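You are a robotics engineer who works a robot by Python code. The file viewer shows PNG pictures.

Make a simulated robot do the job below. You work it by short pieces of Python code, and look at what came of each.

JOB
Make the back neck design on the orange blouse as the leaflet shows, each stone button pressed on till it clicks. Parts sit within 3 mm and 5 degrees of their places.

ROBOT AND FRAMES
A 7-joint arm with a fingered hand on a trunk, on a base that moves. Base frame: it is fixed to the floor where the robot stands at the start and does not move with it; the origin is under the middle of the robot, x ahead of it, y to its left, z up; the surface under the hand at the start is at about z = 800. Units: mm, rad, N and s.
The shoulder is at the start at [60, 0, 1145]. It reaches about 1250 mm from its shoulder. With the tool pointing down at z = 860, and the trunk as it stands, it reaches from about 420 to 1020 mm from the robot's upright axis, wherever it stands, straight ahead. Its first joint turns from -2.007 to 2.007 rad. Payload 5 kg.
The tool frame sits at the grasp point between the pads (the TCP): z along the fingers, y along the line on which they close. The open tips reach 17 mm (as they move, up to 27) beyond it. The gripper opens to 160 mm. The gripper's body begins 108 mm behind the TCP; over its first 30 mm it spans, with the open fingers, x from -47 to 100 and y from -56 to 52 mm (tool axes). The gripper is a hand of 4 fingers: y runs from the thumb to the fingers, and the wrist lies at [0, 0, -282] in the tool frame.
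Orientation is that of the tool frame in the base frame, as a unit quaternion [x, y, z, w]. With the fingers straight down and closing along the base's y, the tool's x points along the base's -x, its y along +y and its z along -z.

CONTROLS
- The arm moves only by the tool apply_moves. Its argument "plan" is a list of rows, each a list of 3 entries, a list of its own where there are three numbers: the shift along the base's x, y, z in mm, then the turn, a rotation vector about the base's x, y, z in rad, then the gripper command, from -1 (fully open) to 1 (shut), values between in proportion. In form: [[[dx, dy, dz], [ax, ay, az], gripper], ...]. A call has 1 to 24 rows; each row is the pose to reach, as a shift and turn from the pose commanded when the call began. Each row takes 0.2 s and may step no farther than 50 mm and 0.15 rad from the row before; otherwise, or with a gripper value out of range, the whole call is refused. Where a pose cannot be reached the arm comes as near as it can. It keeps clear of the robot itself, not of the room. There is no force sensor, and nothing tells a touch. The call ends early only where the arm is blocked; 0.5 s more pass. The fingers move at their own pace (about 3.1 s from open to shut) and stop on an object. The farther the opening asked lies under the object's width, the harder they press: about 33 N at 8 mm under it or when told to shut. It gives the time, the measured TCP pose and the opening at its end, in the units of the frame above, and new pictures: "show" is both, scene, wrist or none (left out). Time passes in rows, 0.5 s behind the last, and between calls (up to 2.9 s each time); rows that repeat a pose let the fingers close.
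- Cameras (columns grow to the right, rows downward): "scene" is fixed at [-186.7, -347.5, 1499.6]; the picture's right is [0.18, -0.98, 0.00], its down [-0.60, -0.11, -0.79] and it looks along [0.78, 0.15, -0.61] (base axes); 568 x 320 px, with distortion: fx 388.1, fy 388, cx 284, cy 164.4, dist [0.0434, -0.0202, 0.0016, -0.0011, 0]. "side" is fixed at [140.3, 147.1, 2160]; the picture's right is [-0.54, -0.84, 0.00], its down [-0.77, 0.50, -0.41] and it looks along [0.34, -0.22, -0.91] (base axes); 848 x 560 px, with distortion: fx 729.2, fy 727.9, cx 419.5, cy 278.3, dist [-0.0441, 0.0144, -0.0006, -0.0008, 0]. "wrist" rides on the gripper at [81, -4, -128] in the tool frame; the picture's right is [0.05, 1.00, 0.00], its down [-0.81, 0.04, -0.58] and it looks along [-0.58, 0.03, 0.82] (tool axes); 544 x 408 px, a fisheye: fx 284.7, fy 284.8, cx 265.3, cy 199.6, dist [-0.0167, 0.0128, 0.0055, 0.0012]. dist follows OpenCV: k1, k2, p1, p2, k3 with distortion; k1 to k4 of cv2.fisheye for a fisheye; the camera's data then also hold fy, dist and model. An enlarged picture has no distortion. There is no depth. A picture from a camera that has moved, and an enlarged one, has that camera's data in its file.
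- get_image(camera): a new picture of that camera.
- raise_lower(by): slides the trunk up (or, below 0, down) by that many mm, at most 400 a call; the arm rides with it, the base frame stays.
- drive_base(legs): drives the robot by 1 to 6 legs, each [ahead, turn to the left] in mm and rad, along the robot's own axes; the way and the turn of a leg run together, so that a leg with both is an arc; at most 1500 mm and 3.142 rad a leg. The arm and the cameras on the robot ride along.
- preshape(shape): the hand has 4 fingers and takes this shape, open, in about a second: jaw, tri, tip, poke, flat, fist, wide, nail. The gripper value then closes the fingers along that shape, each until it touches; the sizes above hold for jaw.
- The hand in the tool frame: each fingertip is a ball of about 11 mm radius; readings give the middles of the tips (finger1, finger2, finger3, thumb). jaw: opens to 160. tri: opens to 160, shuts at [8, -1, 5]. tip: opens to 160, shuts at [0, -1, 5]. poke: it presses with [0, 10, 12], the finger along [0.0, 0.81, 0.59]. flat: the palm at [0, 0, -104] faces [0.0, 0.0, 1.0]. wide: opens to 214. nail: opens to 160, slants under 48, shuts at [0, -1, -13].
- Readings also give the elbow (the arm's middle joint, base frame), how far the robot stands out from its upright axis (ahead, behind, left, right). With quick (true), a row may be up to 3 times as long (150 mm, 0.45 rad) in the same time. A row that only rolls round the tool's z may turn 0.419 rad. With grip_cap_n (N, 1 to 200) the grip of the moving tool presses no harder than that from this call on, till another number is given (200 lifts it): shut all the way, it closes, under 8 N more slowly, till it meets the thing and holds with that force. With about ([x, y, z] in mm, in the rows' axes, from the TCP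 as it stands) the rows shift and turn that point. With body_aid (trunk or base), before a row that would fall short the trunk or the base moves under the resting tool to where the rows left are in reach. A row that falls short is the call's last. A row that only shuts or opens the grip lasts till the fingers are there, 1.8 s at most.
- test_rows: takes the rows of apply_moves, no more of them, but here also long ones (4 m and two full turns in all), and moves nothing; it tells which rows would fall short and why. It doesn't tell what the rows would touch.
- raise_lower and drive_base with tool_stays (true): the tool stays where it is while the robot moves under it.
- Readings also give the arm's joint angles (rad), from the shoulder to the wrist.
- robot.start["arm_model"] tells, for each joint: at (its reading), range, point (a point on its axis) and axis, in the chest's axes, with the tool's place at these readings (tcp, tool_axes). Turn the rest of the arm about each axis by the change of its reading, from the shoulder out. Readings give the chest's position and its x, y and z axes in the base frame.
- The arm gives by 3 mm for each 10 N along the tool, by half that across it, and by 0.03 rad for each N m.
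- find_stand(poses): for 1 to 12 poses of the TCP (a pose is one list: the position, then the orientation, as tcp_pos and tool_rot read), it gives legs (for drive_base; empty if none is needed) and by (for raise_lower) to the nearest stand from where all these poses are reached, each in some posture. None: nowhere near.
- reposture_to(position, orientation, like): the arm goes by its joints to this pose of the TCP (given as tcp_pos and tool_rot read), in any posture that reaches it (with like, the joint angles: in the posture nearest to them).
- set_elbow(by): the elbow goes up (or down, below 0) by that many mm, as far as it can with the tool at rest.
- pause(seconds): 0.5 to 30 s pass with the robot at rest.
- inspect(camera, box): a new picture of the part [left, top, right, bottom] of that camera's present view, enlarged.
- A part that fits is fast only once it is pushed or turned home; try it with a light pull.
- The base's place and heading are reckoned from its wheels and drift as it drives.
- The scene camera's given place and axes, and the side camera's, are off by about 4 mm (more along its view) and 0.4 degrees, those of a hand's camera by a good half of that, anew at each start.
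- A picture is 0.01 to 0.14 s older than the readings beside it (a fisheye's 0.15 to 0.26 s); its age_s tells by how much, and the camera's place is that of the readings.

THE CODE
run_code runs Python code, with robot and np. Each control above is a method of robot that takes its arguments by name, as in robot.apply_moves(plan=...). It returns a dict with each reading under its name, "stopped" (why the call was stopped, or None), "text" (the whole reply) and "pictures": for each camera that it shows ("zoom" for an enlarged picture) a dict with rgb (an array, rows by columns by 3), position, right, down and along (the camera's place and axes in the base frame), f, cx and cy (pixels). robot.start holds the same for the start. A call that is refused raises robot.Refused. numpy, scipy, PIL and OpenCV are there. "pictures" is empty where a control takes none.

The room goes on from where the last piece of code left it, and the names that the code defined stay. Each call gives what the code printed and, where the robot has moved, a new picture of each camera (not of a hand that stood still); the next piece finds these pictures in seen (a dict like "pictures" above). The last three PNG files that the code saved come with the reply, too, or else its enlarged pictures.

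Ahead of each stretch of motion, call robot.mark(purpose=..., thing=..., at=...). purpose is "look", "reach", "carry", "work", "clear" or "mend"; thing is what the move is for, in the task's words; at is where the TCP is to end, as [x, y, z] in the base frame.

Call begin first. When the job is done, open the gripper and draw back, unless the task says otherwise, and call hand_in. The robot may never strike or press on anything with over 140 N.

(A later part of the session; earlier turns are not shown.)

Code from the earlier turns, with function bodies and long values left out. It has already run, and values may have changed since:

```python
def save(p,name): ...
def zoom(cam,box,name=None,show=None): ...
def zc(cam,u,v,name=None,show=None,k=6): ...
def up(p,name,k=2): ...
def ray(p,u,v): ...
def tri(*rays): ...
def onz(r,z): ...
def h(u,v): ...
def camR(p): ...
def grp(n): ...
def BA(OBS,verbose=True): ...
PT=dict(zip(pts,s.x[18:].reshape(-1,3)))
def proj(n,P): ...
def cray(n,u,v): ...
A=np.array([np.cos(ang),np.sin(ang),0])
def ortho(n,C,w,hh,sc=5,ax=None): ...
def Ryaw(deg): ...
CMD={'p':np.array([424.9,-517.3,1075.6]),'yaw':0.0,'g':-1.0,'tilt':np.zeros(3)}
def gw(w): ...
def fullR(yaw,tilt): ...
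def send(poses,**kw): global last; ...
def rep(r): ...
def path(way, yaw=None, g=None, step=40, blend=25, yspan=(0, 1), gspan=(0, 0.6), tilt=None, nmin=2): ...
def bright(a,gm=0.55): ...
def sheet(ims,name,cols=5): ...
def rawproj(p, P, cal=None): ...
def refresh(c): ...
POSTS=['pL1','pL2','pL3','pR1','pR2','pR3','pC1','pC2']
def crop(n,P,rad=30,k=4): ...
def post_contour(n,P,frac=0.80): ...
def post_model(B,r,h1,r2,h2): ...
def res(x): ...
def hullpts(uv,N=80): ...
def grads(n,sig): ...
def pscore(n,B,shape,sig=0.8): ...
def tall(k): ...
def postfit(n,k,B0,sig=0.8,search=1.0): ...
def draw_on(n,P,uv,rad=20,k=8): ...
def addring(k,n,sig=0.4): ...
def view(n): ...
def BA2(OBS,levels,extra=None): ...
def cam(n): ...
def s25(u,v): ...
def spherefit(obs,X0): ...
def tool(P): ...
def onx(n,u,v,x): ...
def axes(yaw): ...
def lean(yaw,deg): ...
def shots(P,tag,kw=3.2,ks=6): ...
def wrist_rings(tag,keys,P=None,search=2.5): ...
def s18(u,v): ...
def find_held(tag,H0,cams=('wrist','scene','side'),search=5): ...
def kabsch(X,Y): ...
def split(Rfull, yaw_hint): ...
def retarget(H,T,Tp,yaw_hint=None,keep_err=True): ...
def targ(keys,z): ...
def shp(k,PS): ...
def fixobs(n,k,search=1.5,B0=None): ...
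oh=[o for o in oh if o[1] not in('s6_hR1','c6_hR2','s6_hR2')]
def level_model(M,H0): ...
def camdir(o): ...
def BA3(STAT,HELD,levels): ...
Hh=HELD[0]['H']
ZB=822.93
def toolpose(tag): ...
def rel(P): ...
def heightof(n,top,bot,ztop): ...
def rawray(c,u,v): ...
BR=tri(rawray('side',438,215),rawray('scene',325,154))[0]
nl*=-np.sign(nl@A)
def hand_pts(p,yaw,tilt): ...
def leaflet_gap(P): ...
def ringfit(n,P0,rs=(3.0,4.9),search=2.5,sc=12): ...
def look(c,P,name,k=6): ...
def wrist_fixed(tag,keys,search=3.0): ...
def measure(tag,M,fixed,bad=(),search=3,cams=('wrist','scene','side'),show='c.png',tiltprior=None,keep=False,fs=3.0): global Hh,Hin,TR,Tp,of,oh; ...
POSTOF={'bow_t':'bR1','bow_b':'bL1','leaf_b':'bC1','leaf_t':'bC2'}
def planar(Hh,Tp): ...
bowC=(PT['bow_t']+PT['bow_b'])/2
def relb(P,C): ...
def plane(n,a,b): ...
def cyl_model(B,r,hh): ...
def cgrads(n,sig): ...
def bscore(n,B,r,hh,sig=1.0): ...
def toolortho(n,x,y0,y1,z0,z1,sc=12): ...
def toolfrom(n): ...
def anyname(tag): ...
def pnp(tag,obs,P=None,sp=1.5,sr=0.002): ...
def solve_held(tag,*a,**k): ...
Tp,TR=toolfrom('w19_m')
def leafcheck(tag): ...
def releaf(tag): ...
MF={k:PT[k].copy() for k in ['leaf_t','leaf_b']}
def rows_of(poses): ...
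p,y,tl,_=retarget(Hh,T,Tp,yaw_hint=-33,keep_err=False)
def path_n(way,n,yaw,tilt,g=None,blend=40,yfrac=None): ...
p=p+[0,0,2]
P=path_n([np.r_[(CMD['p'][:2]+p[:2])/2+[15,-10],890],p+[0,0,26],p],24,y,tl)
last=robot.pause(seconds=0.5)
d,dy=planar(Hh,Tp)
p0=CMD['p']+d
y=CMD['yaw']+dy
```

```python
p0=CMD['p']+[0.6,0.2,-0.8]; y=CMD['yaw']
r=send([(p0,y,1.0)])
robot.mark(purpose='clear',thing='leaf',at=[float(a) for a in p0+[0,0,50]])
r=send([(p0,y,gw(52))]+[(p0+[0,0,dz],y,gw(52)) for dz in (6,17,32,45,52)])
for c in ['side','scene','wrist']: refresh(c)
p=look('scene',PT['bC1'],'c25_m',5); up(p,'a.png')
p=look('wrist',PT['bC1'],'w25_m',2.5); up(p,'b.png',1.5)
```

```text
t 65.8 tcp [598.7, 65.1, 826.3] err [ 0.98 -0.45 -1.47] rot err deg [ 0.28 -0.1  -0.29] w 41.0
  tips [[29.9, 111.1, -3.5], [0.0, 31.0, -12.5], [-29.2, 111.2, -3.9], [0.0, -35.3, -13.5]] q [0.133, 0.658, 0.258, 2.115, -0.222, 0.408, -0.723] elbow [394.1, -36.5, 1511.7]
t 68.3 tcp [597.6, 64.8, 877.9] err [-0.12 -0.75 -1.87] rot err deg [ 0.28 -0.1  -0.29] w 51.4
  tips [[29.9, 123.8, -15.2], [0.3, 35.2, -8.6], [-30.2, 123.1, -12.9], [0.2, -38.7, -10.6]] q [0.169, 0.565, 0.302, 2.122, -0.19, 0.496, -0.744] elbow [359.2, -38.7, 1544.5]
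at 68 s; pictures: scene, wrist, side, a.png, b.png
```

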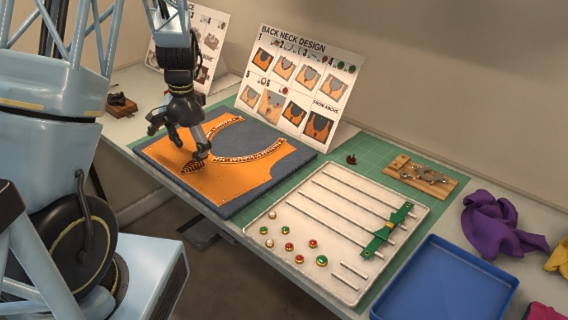

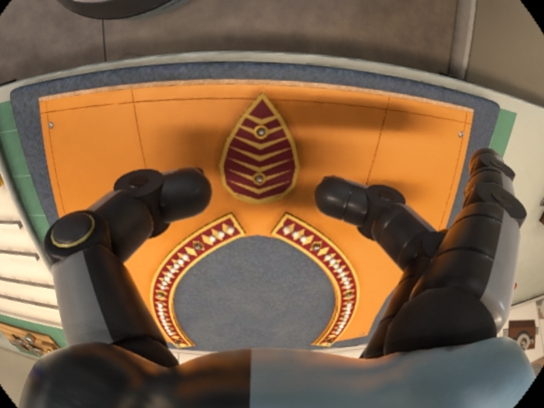

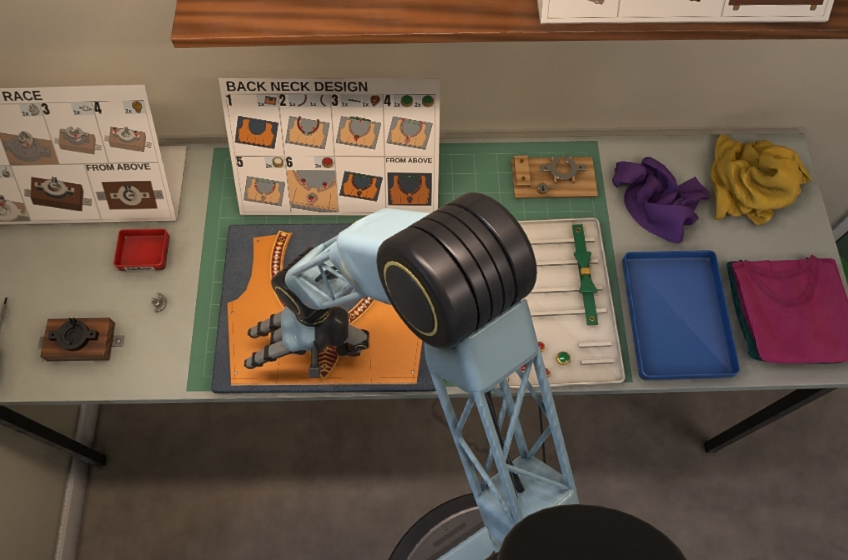

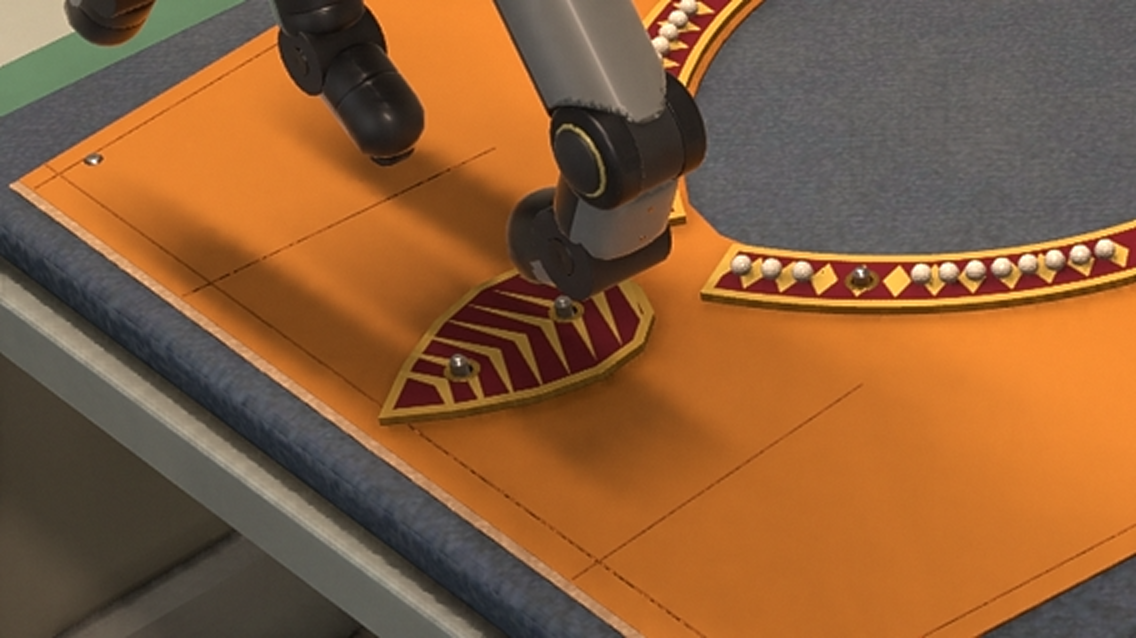

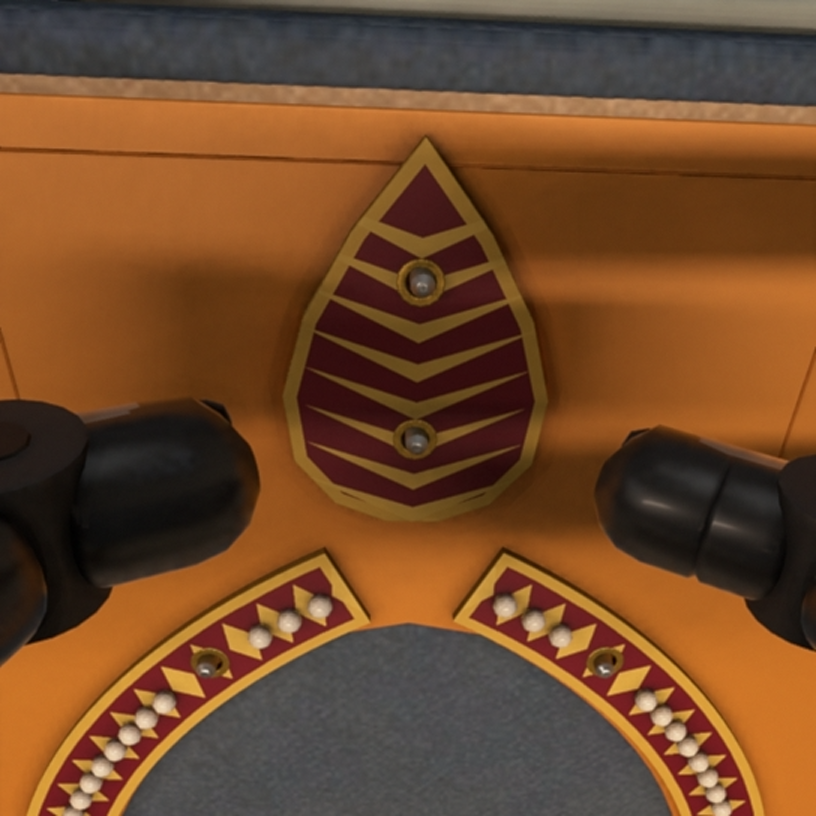

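```python
yawB=-30.05; fw,ty=axes(yawB)
gB=np.r_[bowC[:2],826.5]+1.0*ty
robot.mark(purpose='reach',thing='bow strap',at=[float(a) for a in gB])
r=robot.preshape(shape='tip'); CMD['g']=-1.0
P=path([np.r_[(CMD['p'][:2]+gB[:2])/2,900],gB+[0,0,62],gB+[0,0,24]],yaw=yawB,tilt=np.zeros(3),g=gw(36),step=42,yspan=(0,.8),gspan=(0,.01),blend=45)
r=send(P+[P[-1]]*2,grip_cap_n=10)
shots(gB+[0,0,5],'26',kw=2.5,ks=5)
measure('26',None,['bow_b','bow_t']); print('bow centre in tool',tool(bowC))
```

```text
t 73.0 tcp [476.0, -472.5, 849.2] err [ 1.36 -0.45 -1.3 ] rot err deg [ 0.05 -0.25  0.03] w 35.1
  tips [[29.7, 125.2, -14.8], [0.0, 28.4, 7.7], [-30.3, 123.9, -14.8], [0.4, -31.4, 3.7]] q [1.035, 0.703, 0.236, 1.902, -0.279, 0.564, -1.663] elbow [252.9, -301.3, 1499.7]
bow_b [-0.3  -0.47] 9.0; bow_t [-1.65 -0.09] 9.0; 
pnp 26 [ 0.58  0.71 -0.78] [-0.02  0.05 -0.06] res [-0.27 -0.06  0.15  0.06]
bow_b [0.03 0.05] 9.0; bow_t [-0.03 -0.01] 9.0; 
pnp 26 [ 0.58  0.72 -0.78] [-0.02  0.06 -0.06] res [-0.28 -0.06  0.16  0.06]
TCP [ 474.12 -473.06  848.24] minus cmd [-0.52 -1.01 -2.26]
bow centre in tool [ 0.12  0.04 33.85]
at 73 s; pictures: scene, wrist, side, a.png, b.png, c.png
```

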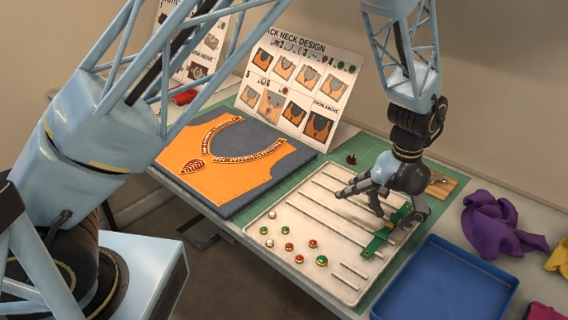

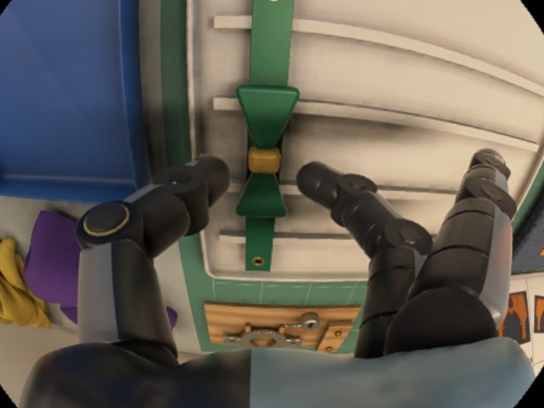

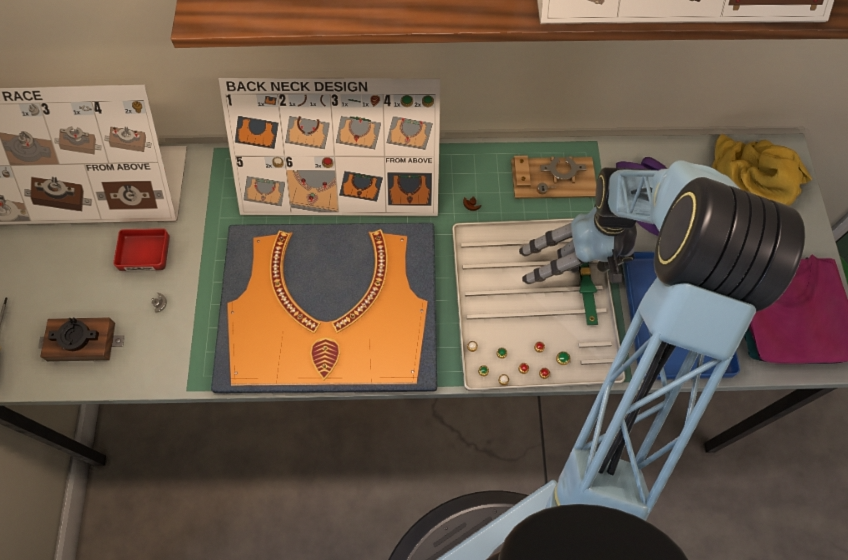

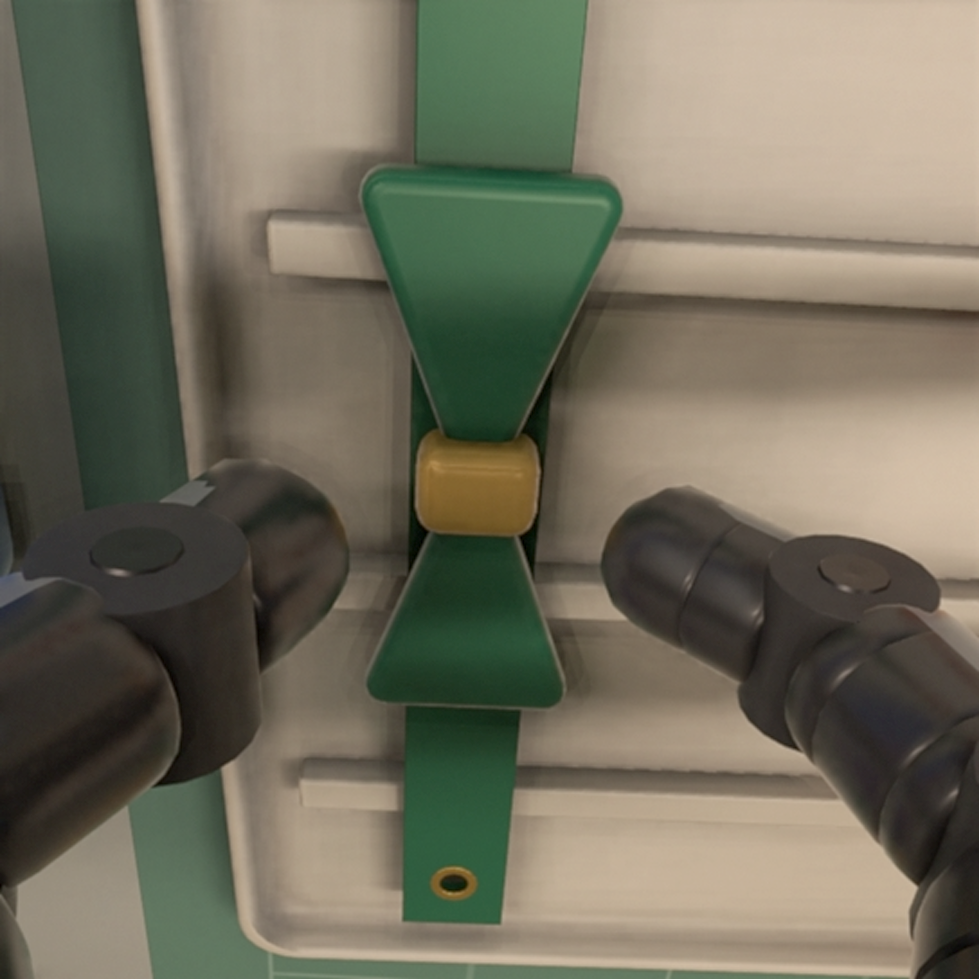

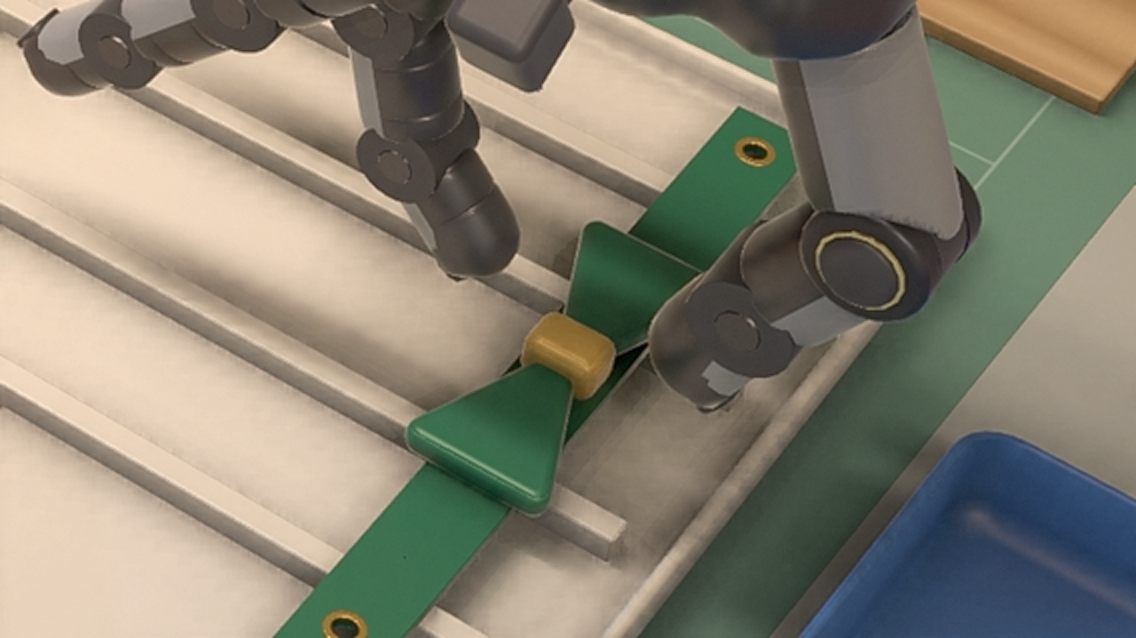

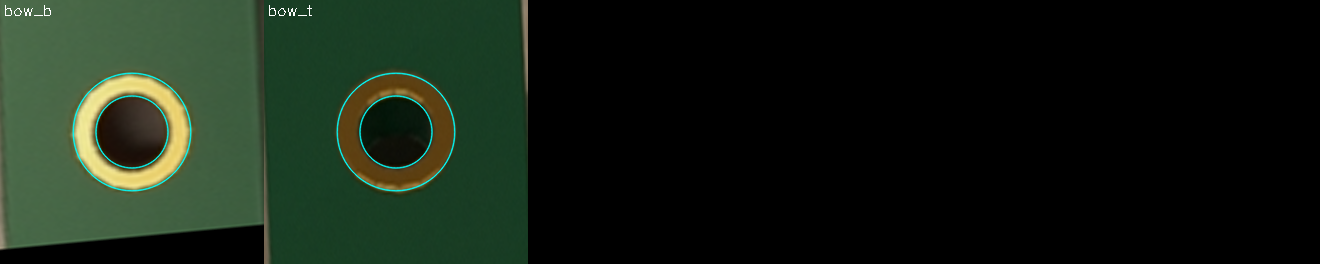

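```python
for k in POSTS:
    look('side',PT['b'+k[1:]],'sref_'+k[1:]); look('scene',PT['b'+k[1:]],'cref_'+k[1:])
sheet([crop('sref_'+k[1:],PT['b'+k[1:]]+[0,0,4],44,3) for k in POSTS]+[crop('cref_'+k[1:],PT['b'+k[1:]]+[0,0,4],33,4) for k in POSTS],'c.png',4)
gT=np.r_[bowC[:2],827.2]+1.2*ty
g1=CMD['p']+(gT-Tp); tl=lean(yawB,2.5)
r=send(path([g1],tilt=tl,step=8,yspan=(0,.7))+[(g1,yawB,gw(36),tl)]*2)
measure('27',None,['bow_b','bow_t'],show='b.png'); print('bow centre in tool',tool(bowC))
p=look('scene',bowC+[0,0,8],'c27_m',7); up(p,'a.png')
```

```text
t 74.3 tcp [473.9, -471.6, 828.0] err [-1.37 -0.74 -1.46] rot err deg [-0.02 -0.04  0.03] w 35.1
  tips [[29.7, 125.2, -14.8], [0.0, 28.4, 7.7], [-30.3, 123.9, -14.8], [0.4, -31.4, 3.7]] q [1.07, 0.747, 0.26, 1.89, -0.262, 0.55, -1.696] elbow [251.4, -319.5, 1481.4]
bow_b [-0.89 -0.69] 9.0; bow_t [-0.21 -1.29] 9.0; 
pnp 27 [ 1.02 -0.06  0.78] [ 0.    0.04 -0.03] res [-0.09  0.04  0.09 -0.02]
bow_b [-0.02  0.01] 9.0; bow_t [ 0.01 -0.03] 9.0; 
pnp 27 [ 1.04 -0.06  0.81] [ 0.    0.04 -0.03] res [-0.09  0.04  0.09 -0.02]
TCP [ 474.45 -471.99  827.02] minus cmd [-0.82 -1.12 -2.44]
bow centre in tool [-0.19 -1.53 12.58]
at 74 s; pictures: scene, wrist, side, c.png, b.png, a.png
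```

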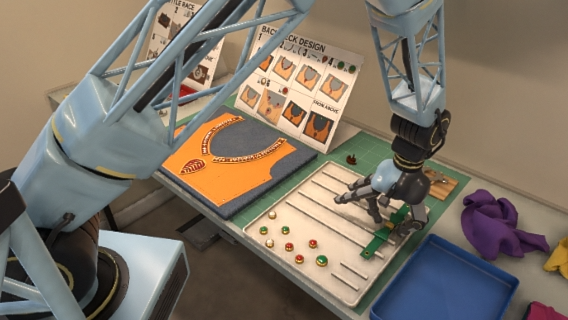

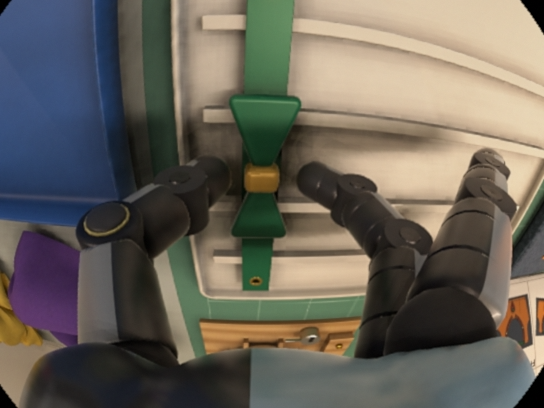

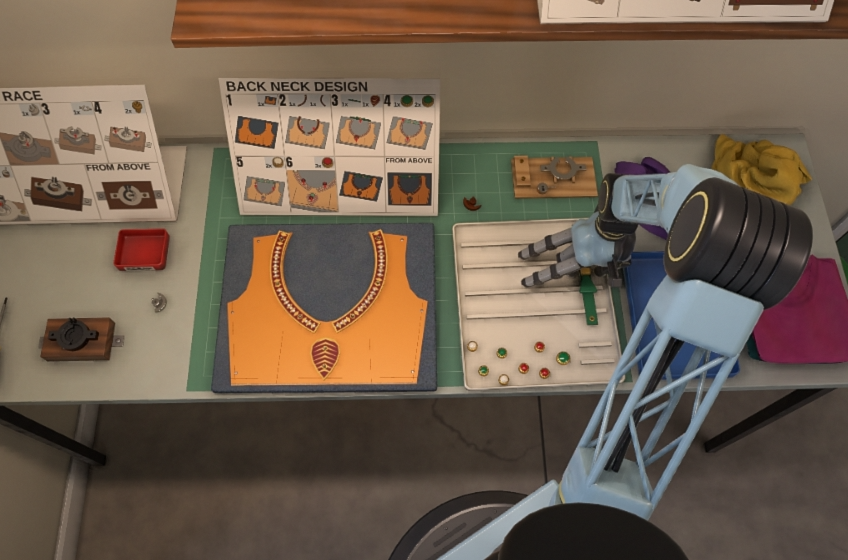

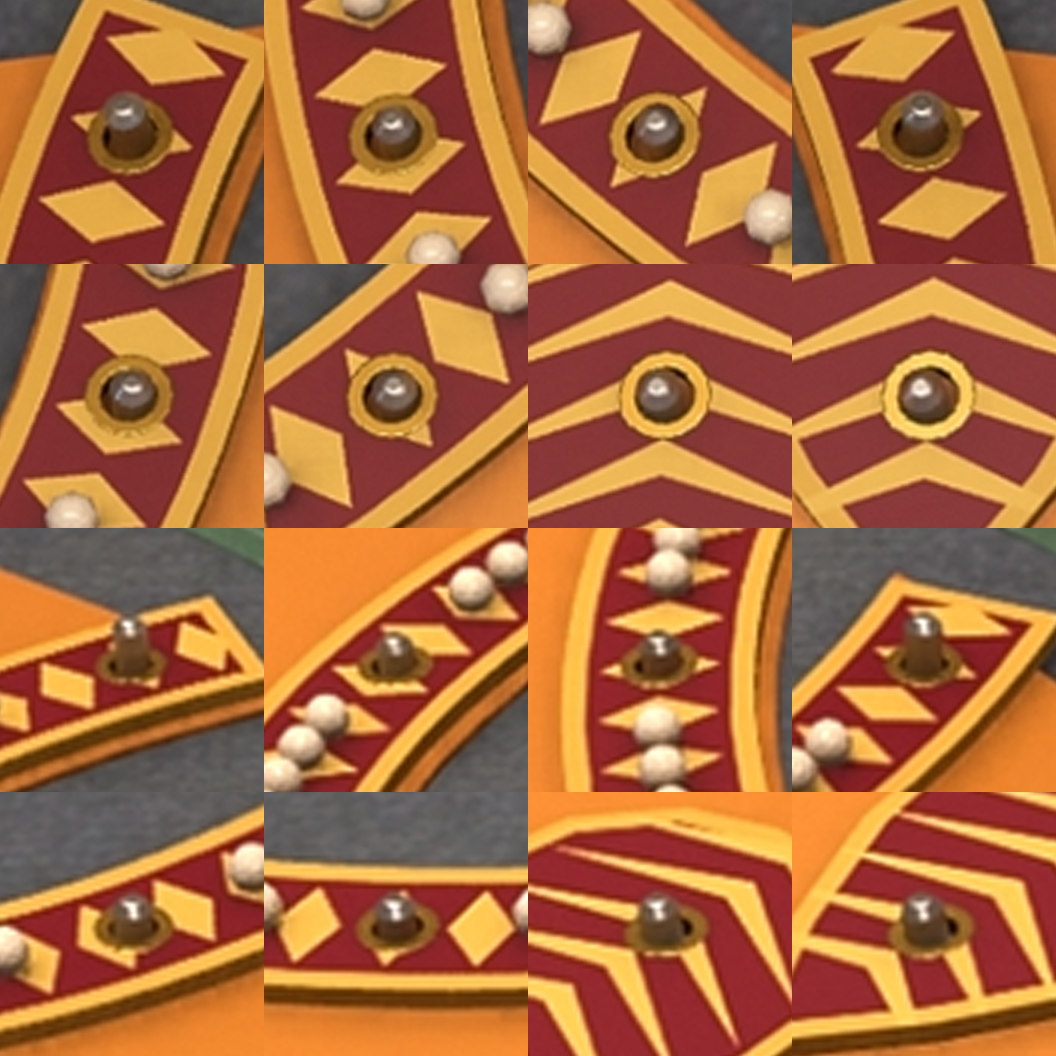

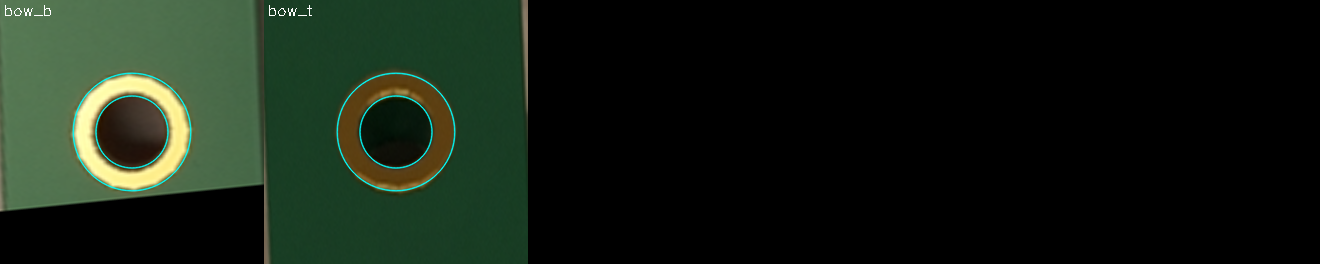

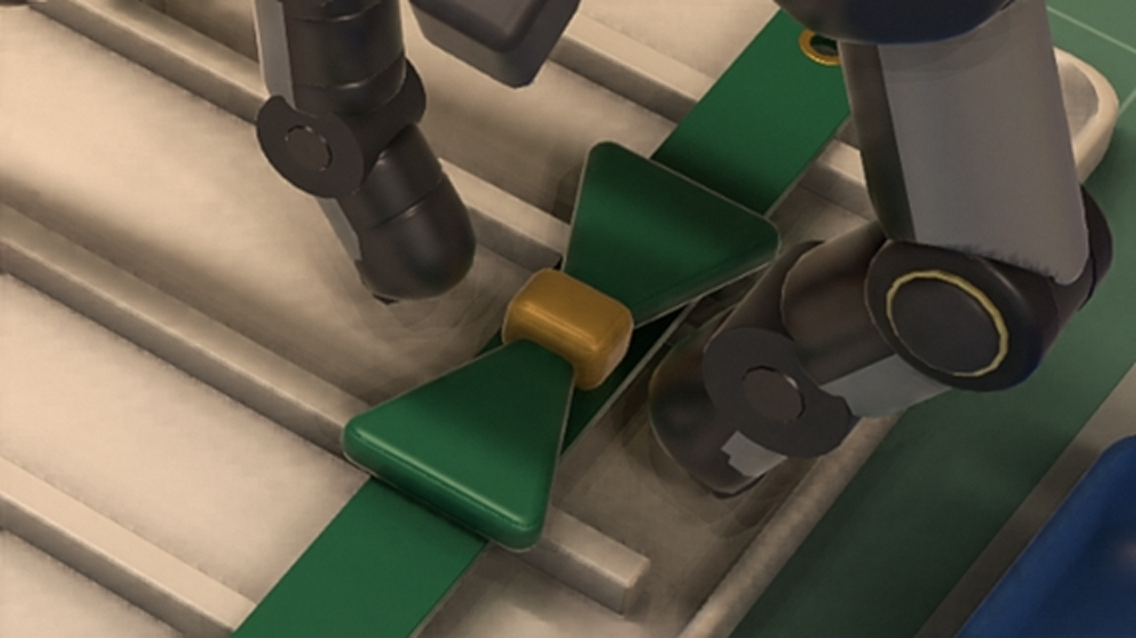

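```python
g2=CMD['p'].copy()
r=send([(g2,yawB,1.0),(g2,yawB,1.0)],grip_cap_n=7)
assert 12<r['grip_width']<25, r['grip_width']
MB={k:PT[k].copy() for k in ['bow_t','bow_b']}
Hin={k:tool(v) for k,v in MB.items()}
robot.mark(purpose='carry',thing='bow strap',at=[816.,-75.,843.])
r=send([(g2+[0,0,dz],yawB,1.0) for dz in (4,11,20,31,41,48,50,50,50)])
shots(CMD['p'],'28',kw=1.5,ks=4)
measure('28',MB,[],search=7,tiltprior=0.2)
```

```text
t 76.2 tcp [474.1, -471.5, 828.1] err [-1.17 -0.64 -1.36] rot err deg [-0.02 -0.04  0.03] w 14.9
  tips [[29.7, 107.0, -0.7], [-0.7, 15.5, 6.0], [-30.2, 107.1, -2.2], [-0.5, -21.3, 3.5]] q [1.07, 0.747, 0.26, 1.89, -0.262, 0.55, -1.696] elbow [251.4, -319.5, 1481.4]
t 78.2 tcp [475.8, -472.7, 878.5] err [ 0.53 -1.84 -0.96] rot err deg [-0.02 -0.04  0.03] w 14.8
  tips [[30.4, 95.3, 4.4], [-0.7, 15.5, 6.0], [-29.7, 94.2, 3.7], [-0.5, -21.3, 3.5]] q [1.094, 0.668, 0.291, 1.894, -0.237, 0.627, -1.712] elbow [228.3, -297.4, 1510.3]


TCP true-read [0.47 0.19 0.2 ] rot [-0.02 -0.02  0.2 ] part rot deg [-0.03 -0.04  0.12] sd [0.3  0.15 0.34] [9.93 5.72 0.07] 
 res [ 0.33  0.03 -1.61 -1.4  50.8  55.78 -0.6  -0.02  1.35  0.47 -2.86 -2.15]
bow_t [ 560.51 -522.27  864.82] to post [-203.17 -363.31   41.89] in tool [-99.75  -1.36  12.61]
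bow_b [ 388.31 -423.42  864.64] to post [-481.1  -432.62   41.72] in tool [98.8  -1.68 12.55]
TCP [ 474.46 -471.78  877.36] minus cmd [-0.81 -0.91 -2.1 ]
at 78 s; pictures: scene, wrist, side, a.png, b.png, c.png
```

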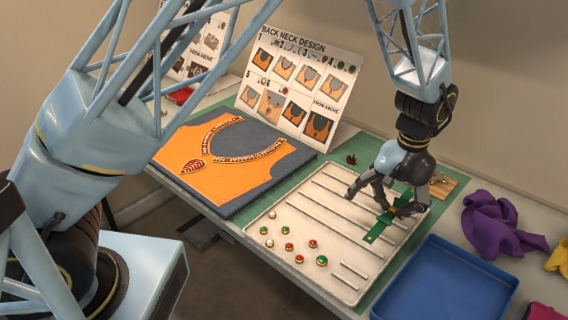

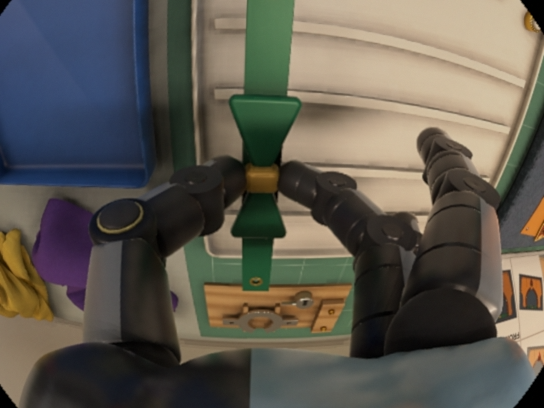

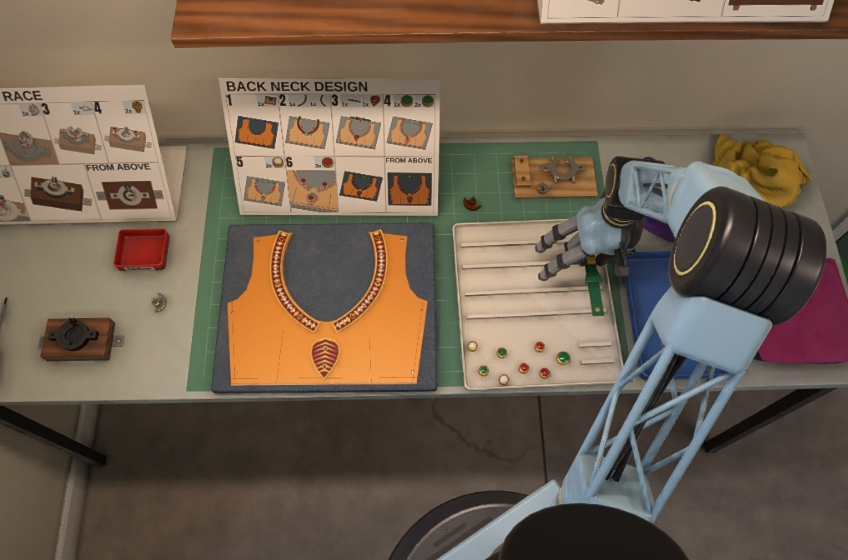

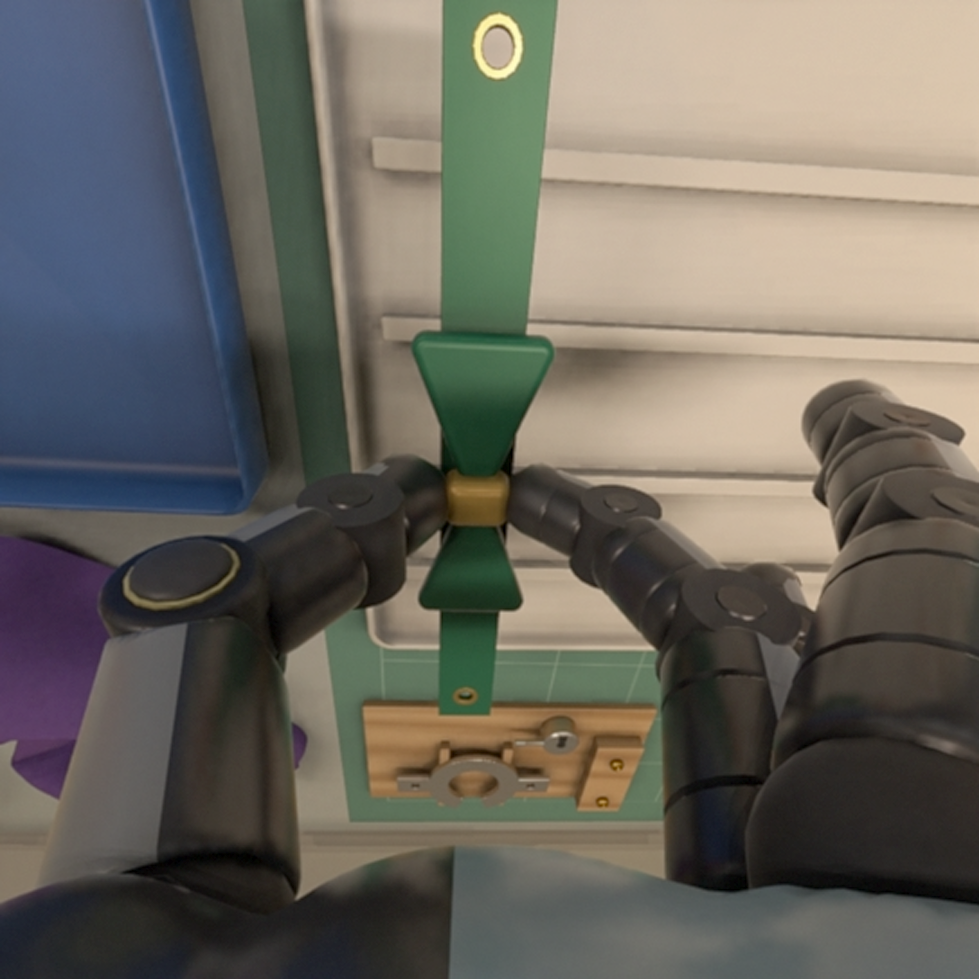

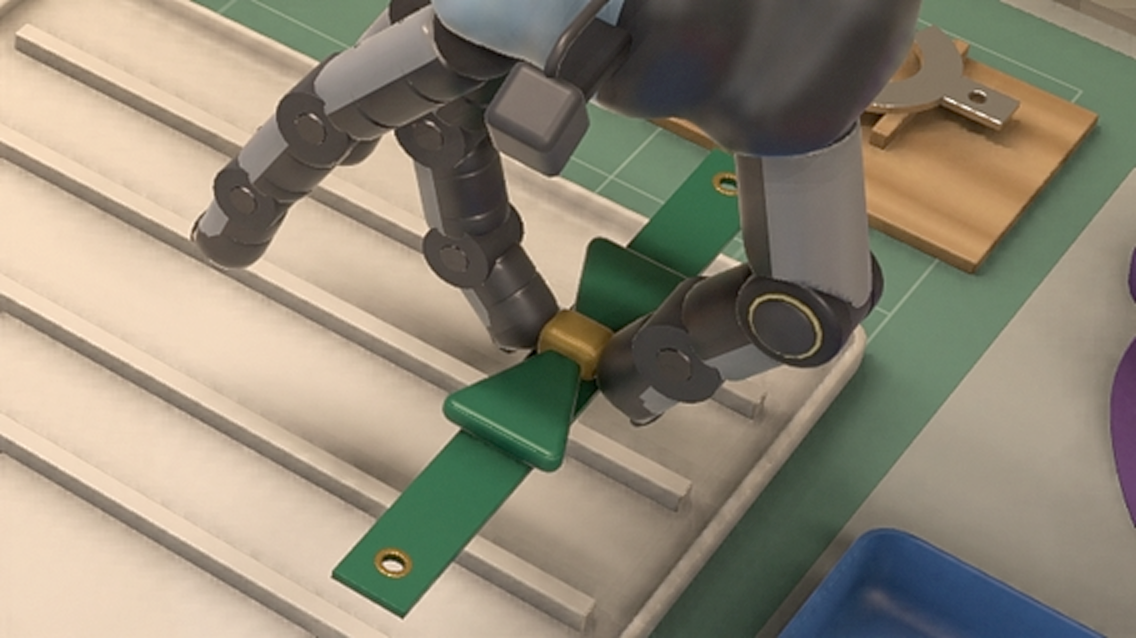

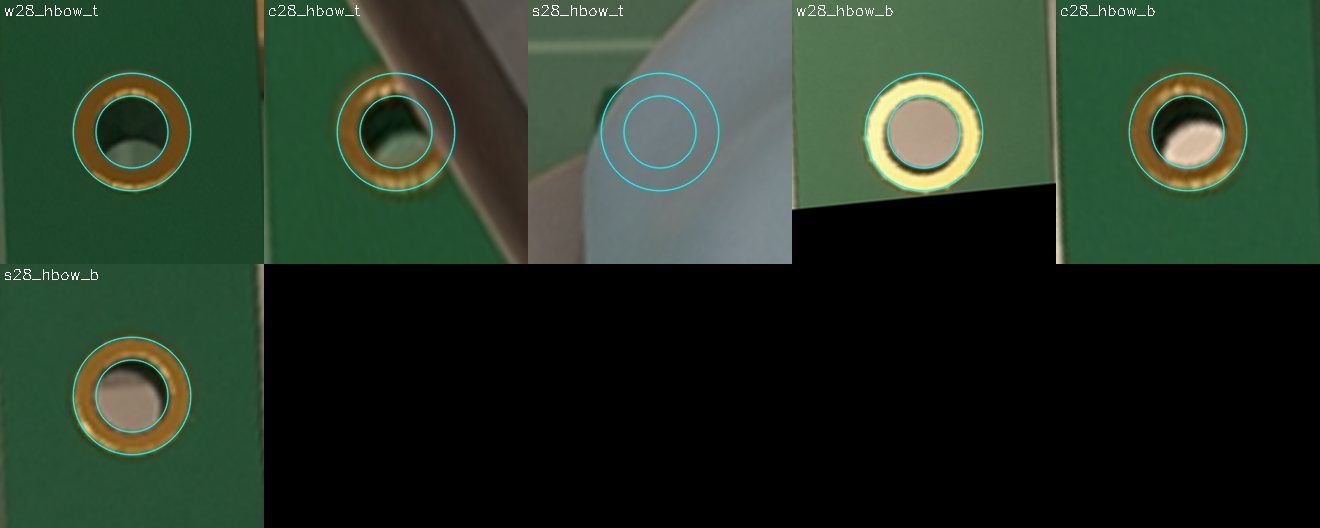

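```python
POSTOF.update(bow_t='bL1',bow_b='bR1')
Hin={'bow_t':np.array([-99.6,-1.4,12.6]),'bow_b':np.array([98.9,-1.65,12.55])}
Hh={k:Tp+TR.apply(v) for k,v in Hin.items()}
T={k:np.r_[PT[POSTOF[k]][:2],ZB+20.5] for k in MB}
p,y,tl,_=retarget(Hh,T,Tp,yaw_hint=58,keep_err=False); p=p+[0.7,0.8,2.2]; print(p,y,np.degrees(tl))
P=path([np.r_[(CMD['p'][:2]+p[:2])/2-15*A[:2],895],p+[0,0,24],p],yaw=y,tilt=tl,step=38,yspan=(0,.88),blend=40); print(len(P),leaflet_gap(P))
print(robot.test_rows(plan=rows_of(P))['text'])
```

```text
fit resid [0.07, 0.07] move [341.08 397.11 -21.3 ] turn deg [-0.01  0.06 87.72]
[816.24 -73.87 858.26] 57.66822667114776 [1.29 2.14 0.  ]
17 [201. 190. 176. 166. 164. 169. 165. 137.  97.  67.  56.  47.  39.  33.  25.  16.   9.]
every row is in reach
fingertips at the last pose, as now bent (base frame): [[720.0, -49.0, 857.0], [802.0, -66.0, 852.0], [753.0, 1.0, 857.0], [834.0, -86.0, 852.0]]
at 78 s; pictures: scene, wrist, side
```

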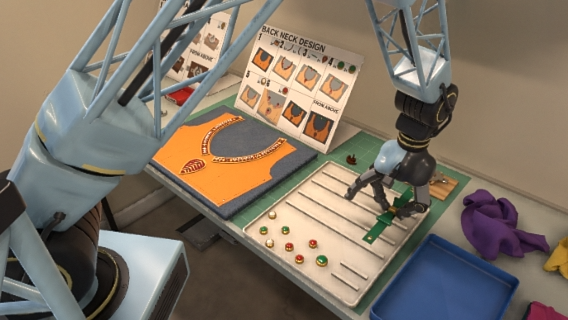

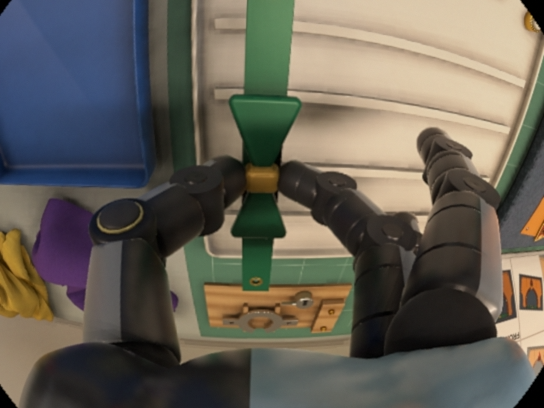

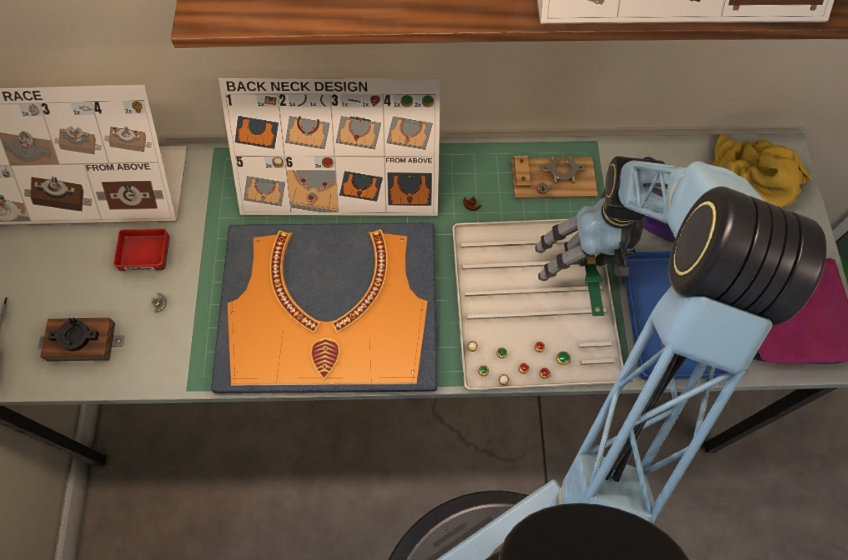

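```python
K=tool(tri(cray('c28_m',*h(785,328)),cray('w28_m',*s18(180,573)))[0]); print('thumb knuckle',K)
Kf=np.array([0,K[1]-6,K[2]])
gap=[(q[0]+fullR(q[1],q[3]).apply(Kf)-BR)@nl-18 for q in P+[(p-[0,0,16],y,1,tl)]]; print(np.round(gap))
assert min(gap)>8
r=send(P+[P[-1]]*3)
shots(CMD['p'],'29',kw=1.5,ks=3.5)
measure('29',MB,['nTL','nTR','nML','nMR'],search=5,tiltprior=0.2)
```

```text
thumb knuckle [ 14.35 -57.04 -50.85]
[158. 153. 145. 138. 131. 124. 118. 111. 102.  92.  82.  74.  65.  58.  50.  40.  34.  26.]
t 82.4 tcp [817.6, -72.9, 856.4] err [ 1.36  0.97 -1.86] rot err deg [ 0.12 -0.19 -0.19] w 14.9
  tips [[30.4, 95.3, 4.4], [-0.7, 15.5, 6.0], [-29.7, 94.2, 3.7], [-0.5, -21.3, 3.5]] q [0.485, 0.972, 0.609, 1.471, -0.604, 0.927, -2.274] elbow [454.5, -181.2, 1395.2]
nTL [ 0.27 -1.61] 5.0; nTR [3. 3.] 0.0; nML [-1.7   1.27] 0.6; nMR [2.09 0.21] 1.1; 
pnp 29 [ 0.93  0.59 -0.17] [-0.02  0.02 -0.01] res [0.04 0.03]
nTL [-0.01 -0.02] 4.9; nTR [2. 2.] 0.0; nML [-1.85  2.36] 0.4; nMR [0.73 0.95] 1.1; 
pnp 29 [ 0.93  0.59 -0.17] [-0.02  0.02 -0.01] res [0.04 0.03]
TCP true-read [-1.08  0.03  1.18] rot [ 0.03 -0.    0.04] part rot deg [ 0.15 -0.09 -0.03] sd [0.14 0.08 0.18] [6.13 9.68 0.06] 
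 res [ 0.21  0.    0.51  0.06  0.06 -0.12 -0.09 -0.1  -0.14  0.05 -0.34 -0.   -0.12  0.07]
bow_t [869.06   8.96 843.58] to post [-0.35 -0.24 20.66] in tool [-99.7   -1.38  12.53]
bow_b [ 762.87 -158.81  842.97] to post [-0.81  0.16 20.04] in tool [98.85 -1.49 12.55]
TCP [814.95 -74.83 855.86] minus cmd [-1.29 -0.96 -2.4 ]
at 82 s; pictures: scene, wrist, side, a.png, b.png, c.png
```

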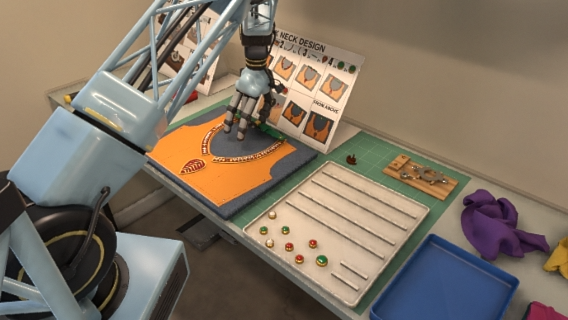

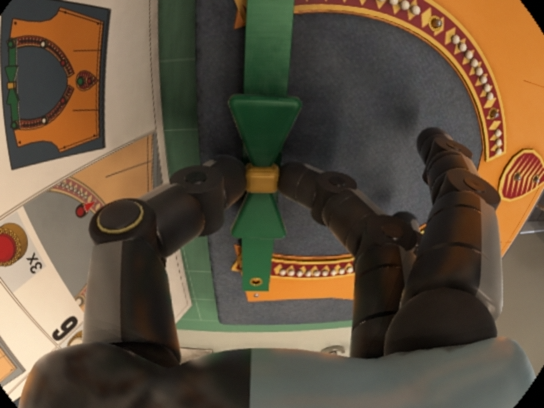

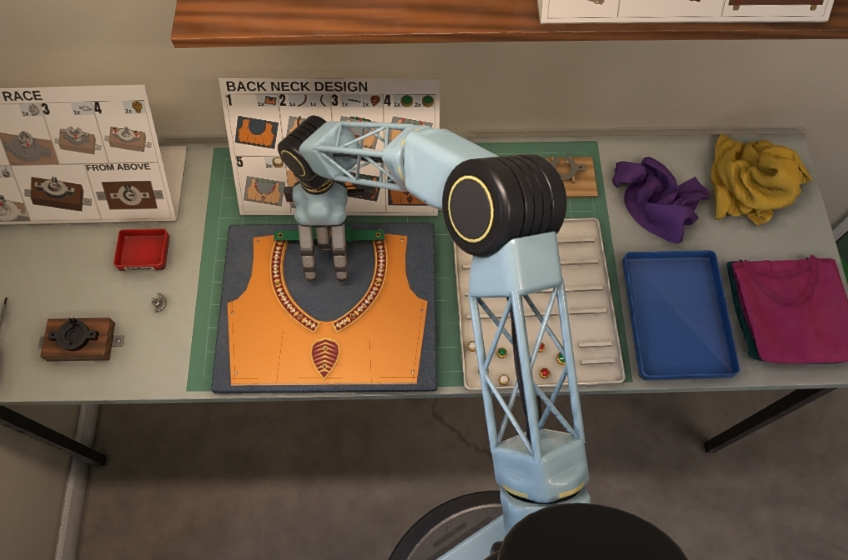

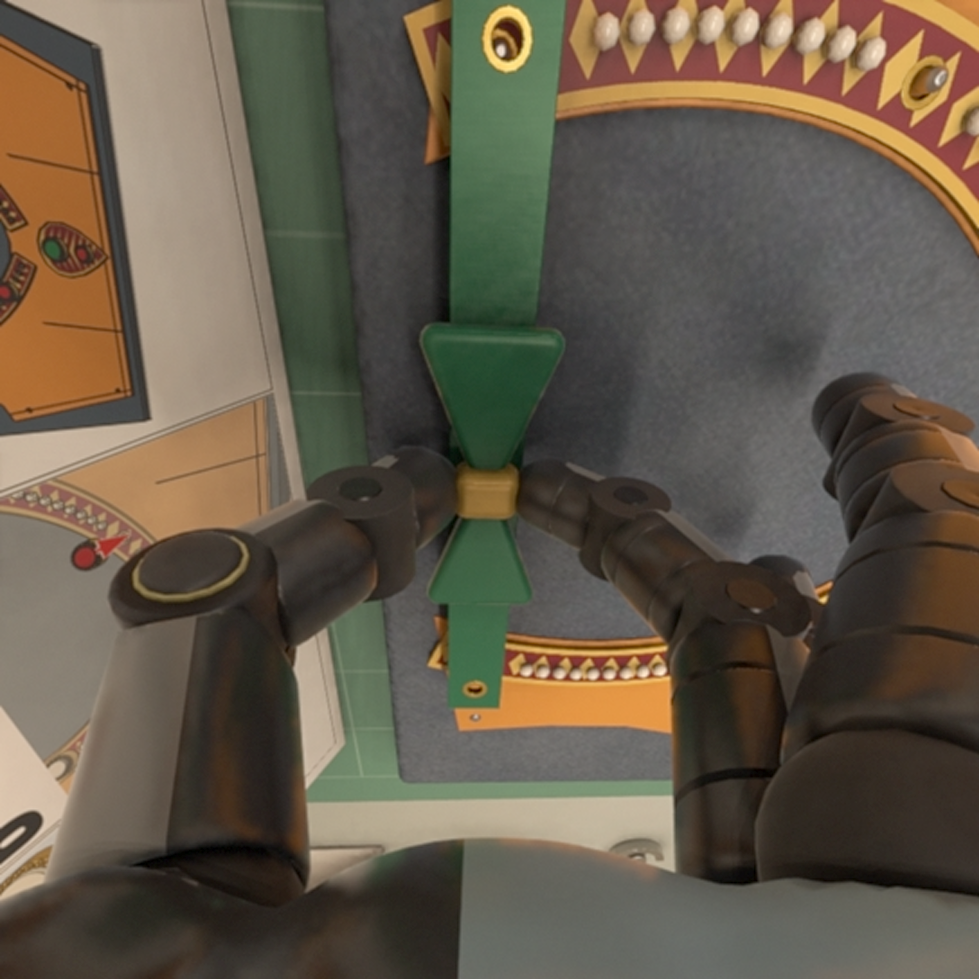

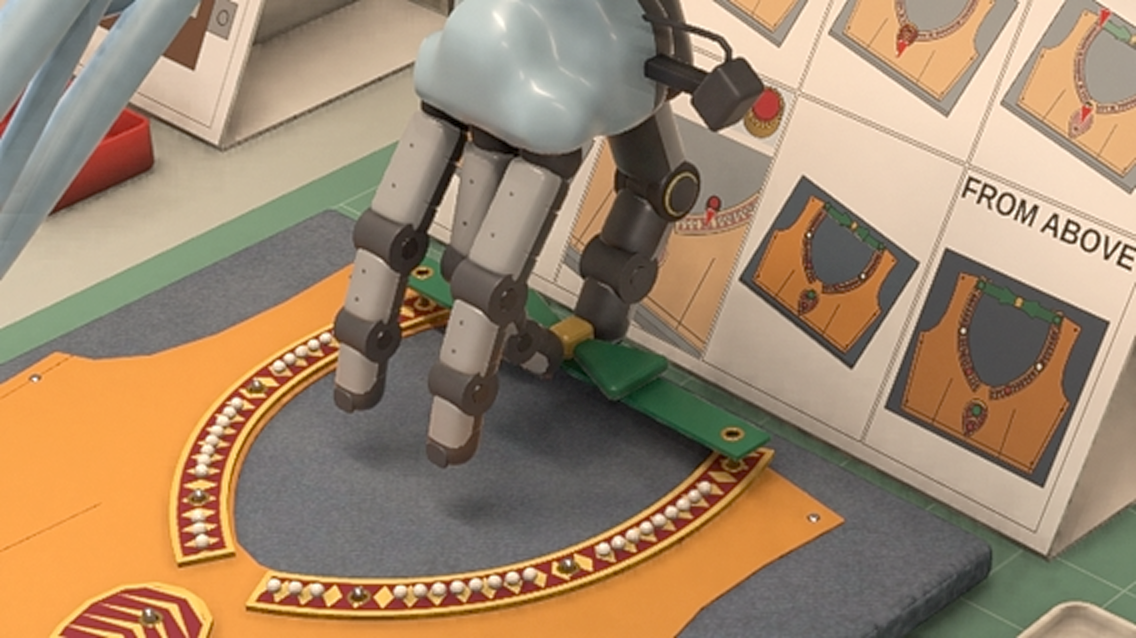

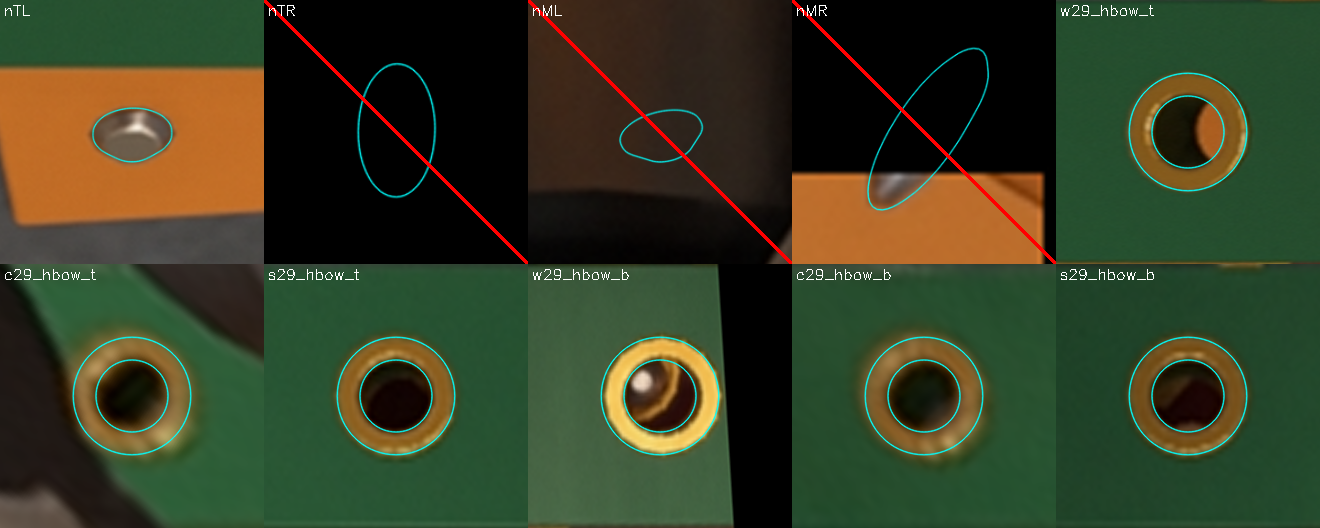

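```python
Hin={k:tool(v) for k,v in Hh.items()}
d,dy=planar(Hh,Tp); p0=CMD['p']+d; y=CMD['yaw']+dy
r=send([(p0+[0,0,dz],y,1.0) for dz in (-1.5,-4,-6.5,-8.5,-10.5,-12.2,-13,-13,-13)])
measure('30',MB,['nTL'],search=2.5,tiltprior=0.2)
```

```text
planar move [0.58 0.04] yaw 0.17483350112856252
t 84.5 tcp [817.0, -73.5, 844.1] err [ 0.18  0.33 -1.16] rot err deg [ 0.11  0.07 -0.05] w 13.8
  tips [[30.1, 94.6, 4.7], [-0.2, 15.8, 7.7], [-29.7, 94.2, 3.7], [-0.5, -21.3, 3.5]] q [0.48, 0.99, 0.602, 1.466, -0.611, 0.92, -2.276] elbow [458.9, -179.2, 1390.5]
nTL [0.48 1.35] 4.8; 
pnp 30 [-0.24 -0.63  0.23] [ 0.02 -0.01  0.  ] res [-0.01 -0.03]
nTL [0.01 0.01] 4.9; 
pnp 30 [-0.23 -0.63  0.24] [ 0.02 -0.01  0.  ] res [-0.01 -0.03]
TCP true-read [-0.48 -1.07 -0.06] rot [-0.03  0.02 -0.05] part rot deg [-0.12  0.07 -0.02] sd [0.14 0.09 0.19] [6.09 9.71 0.06] 
 res [-0.2   0.01 -1.98  0.35  0.55 -0.44  0.22 -0.07  0.06  0.29 -0.19 -0.27  0.09 -0.03]
bow_t [868.45   8.82 830.93] to post [-0.96 -0.37  8.01] in tool [-99.4   -1.3   12.53]
bow_b [ 762.92 -159.36  831.41] to post [-0.76 -0.4   8.48] in tool [99.15 -1.46 12.03]
TCP [814.91 -74.94 843.5 ] minus cmd [-1.91 -1.11 -1.76]
at 85 s; pictures: scene, wrist, side, c.png
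```

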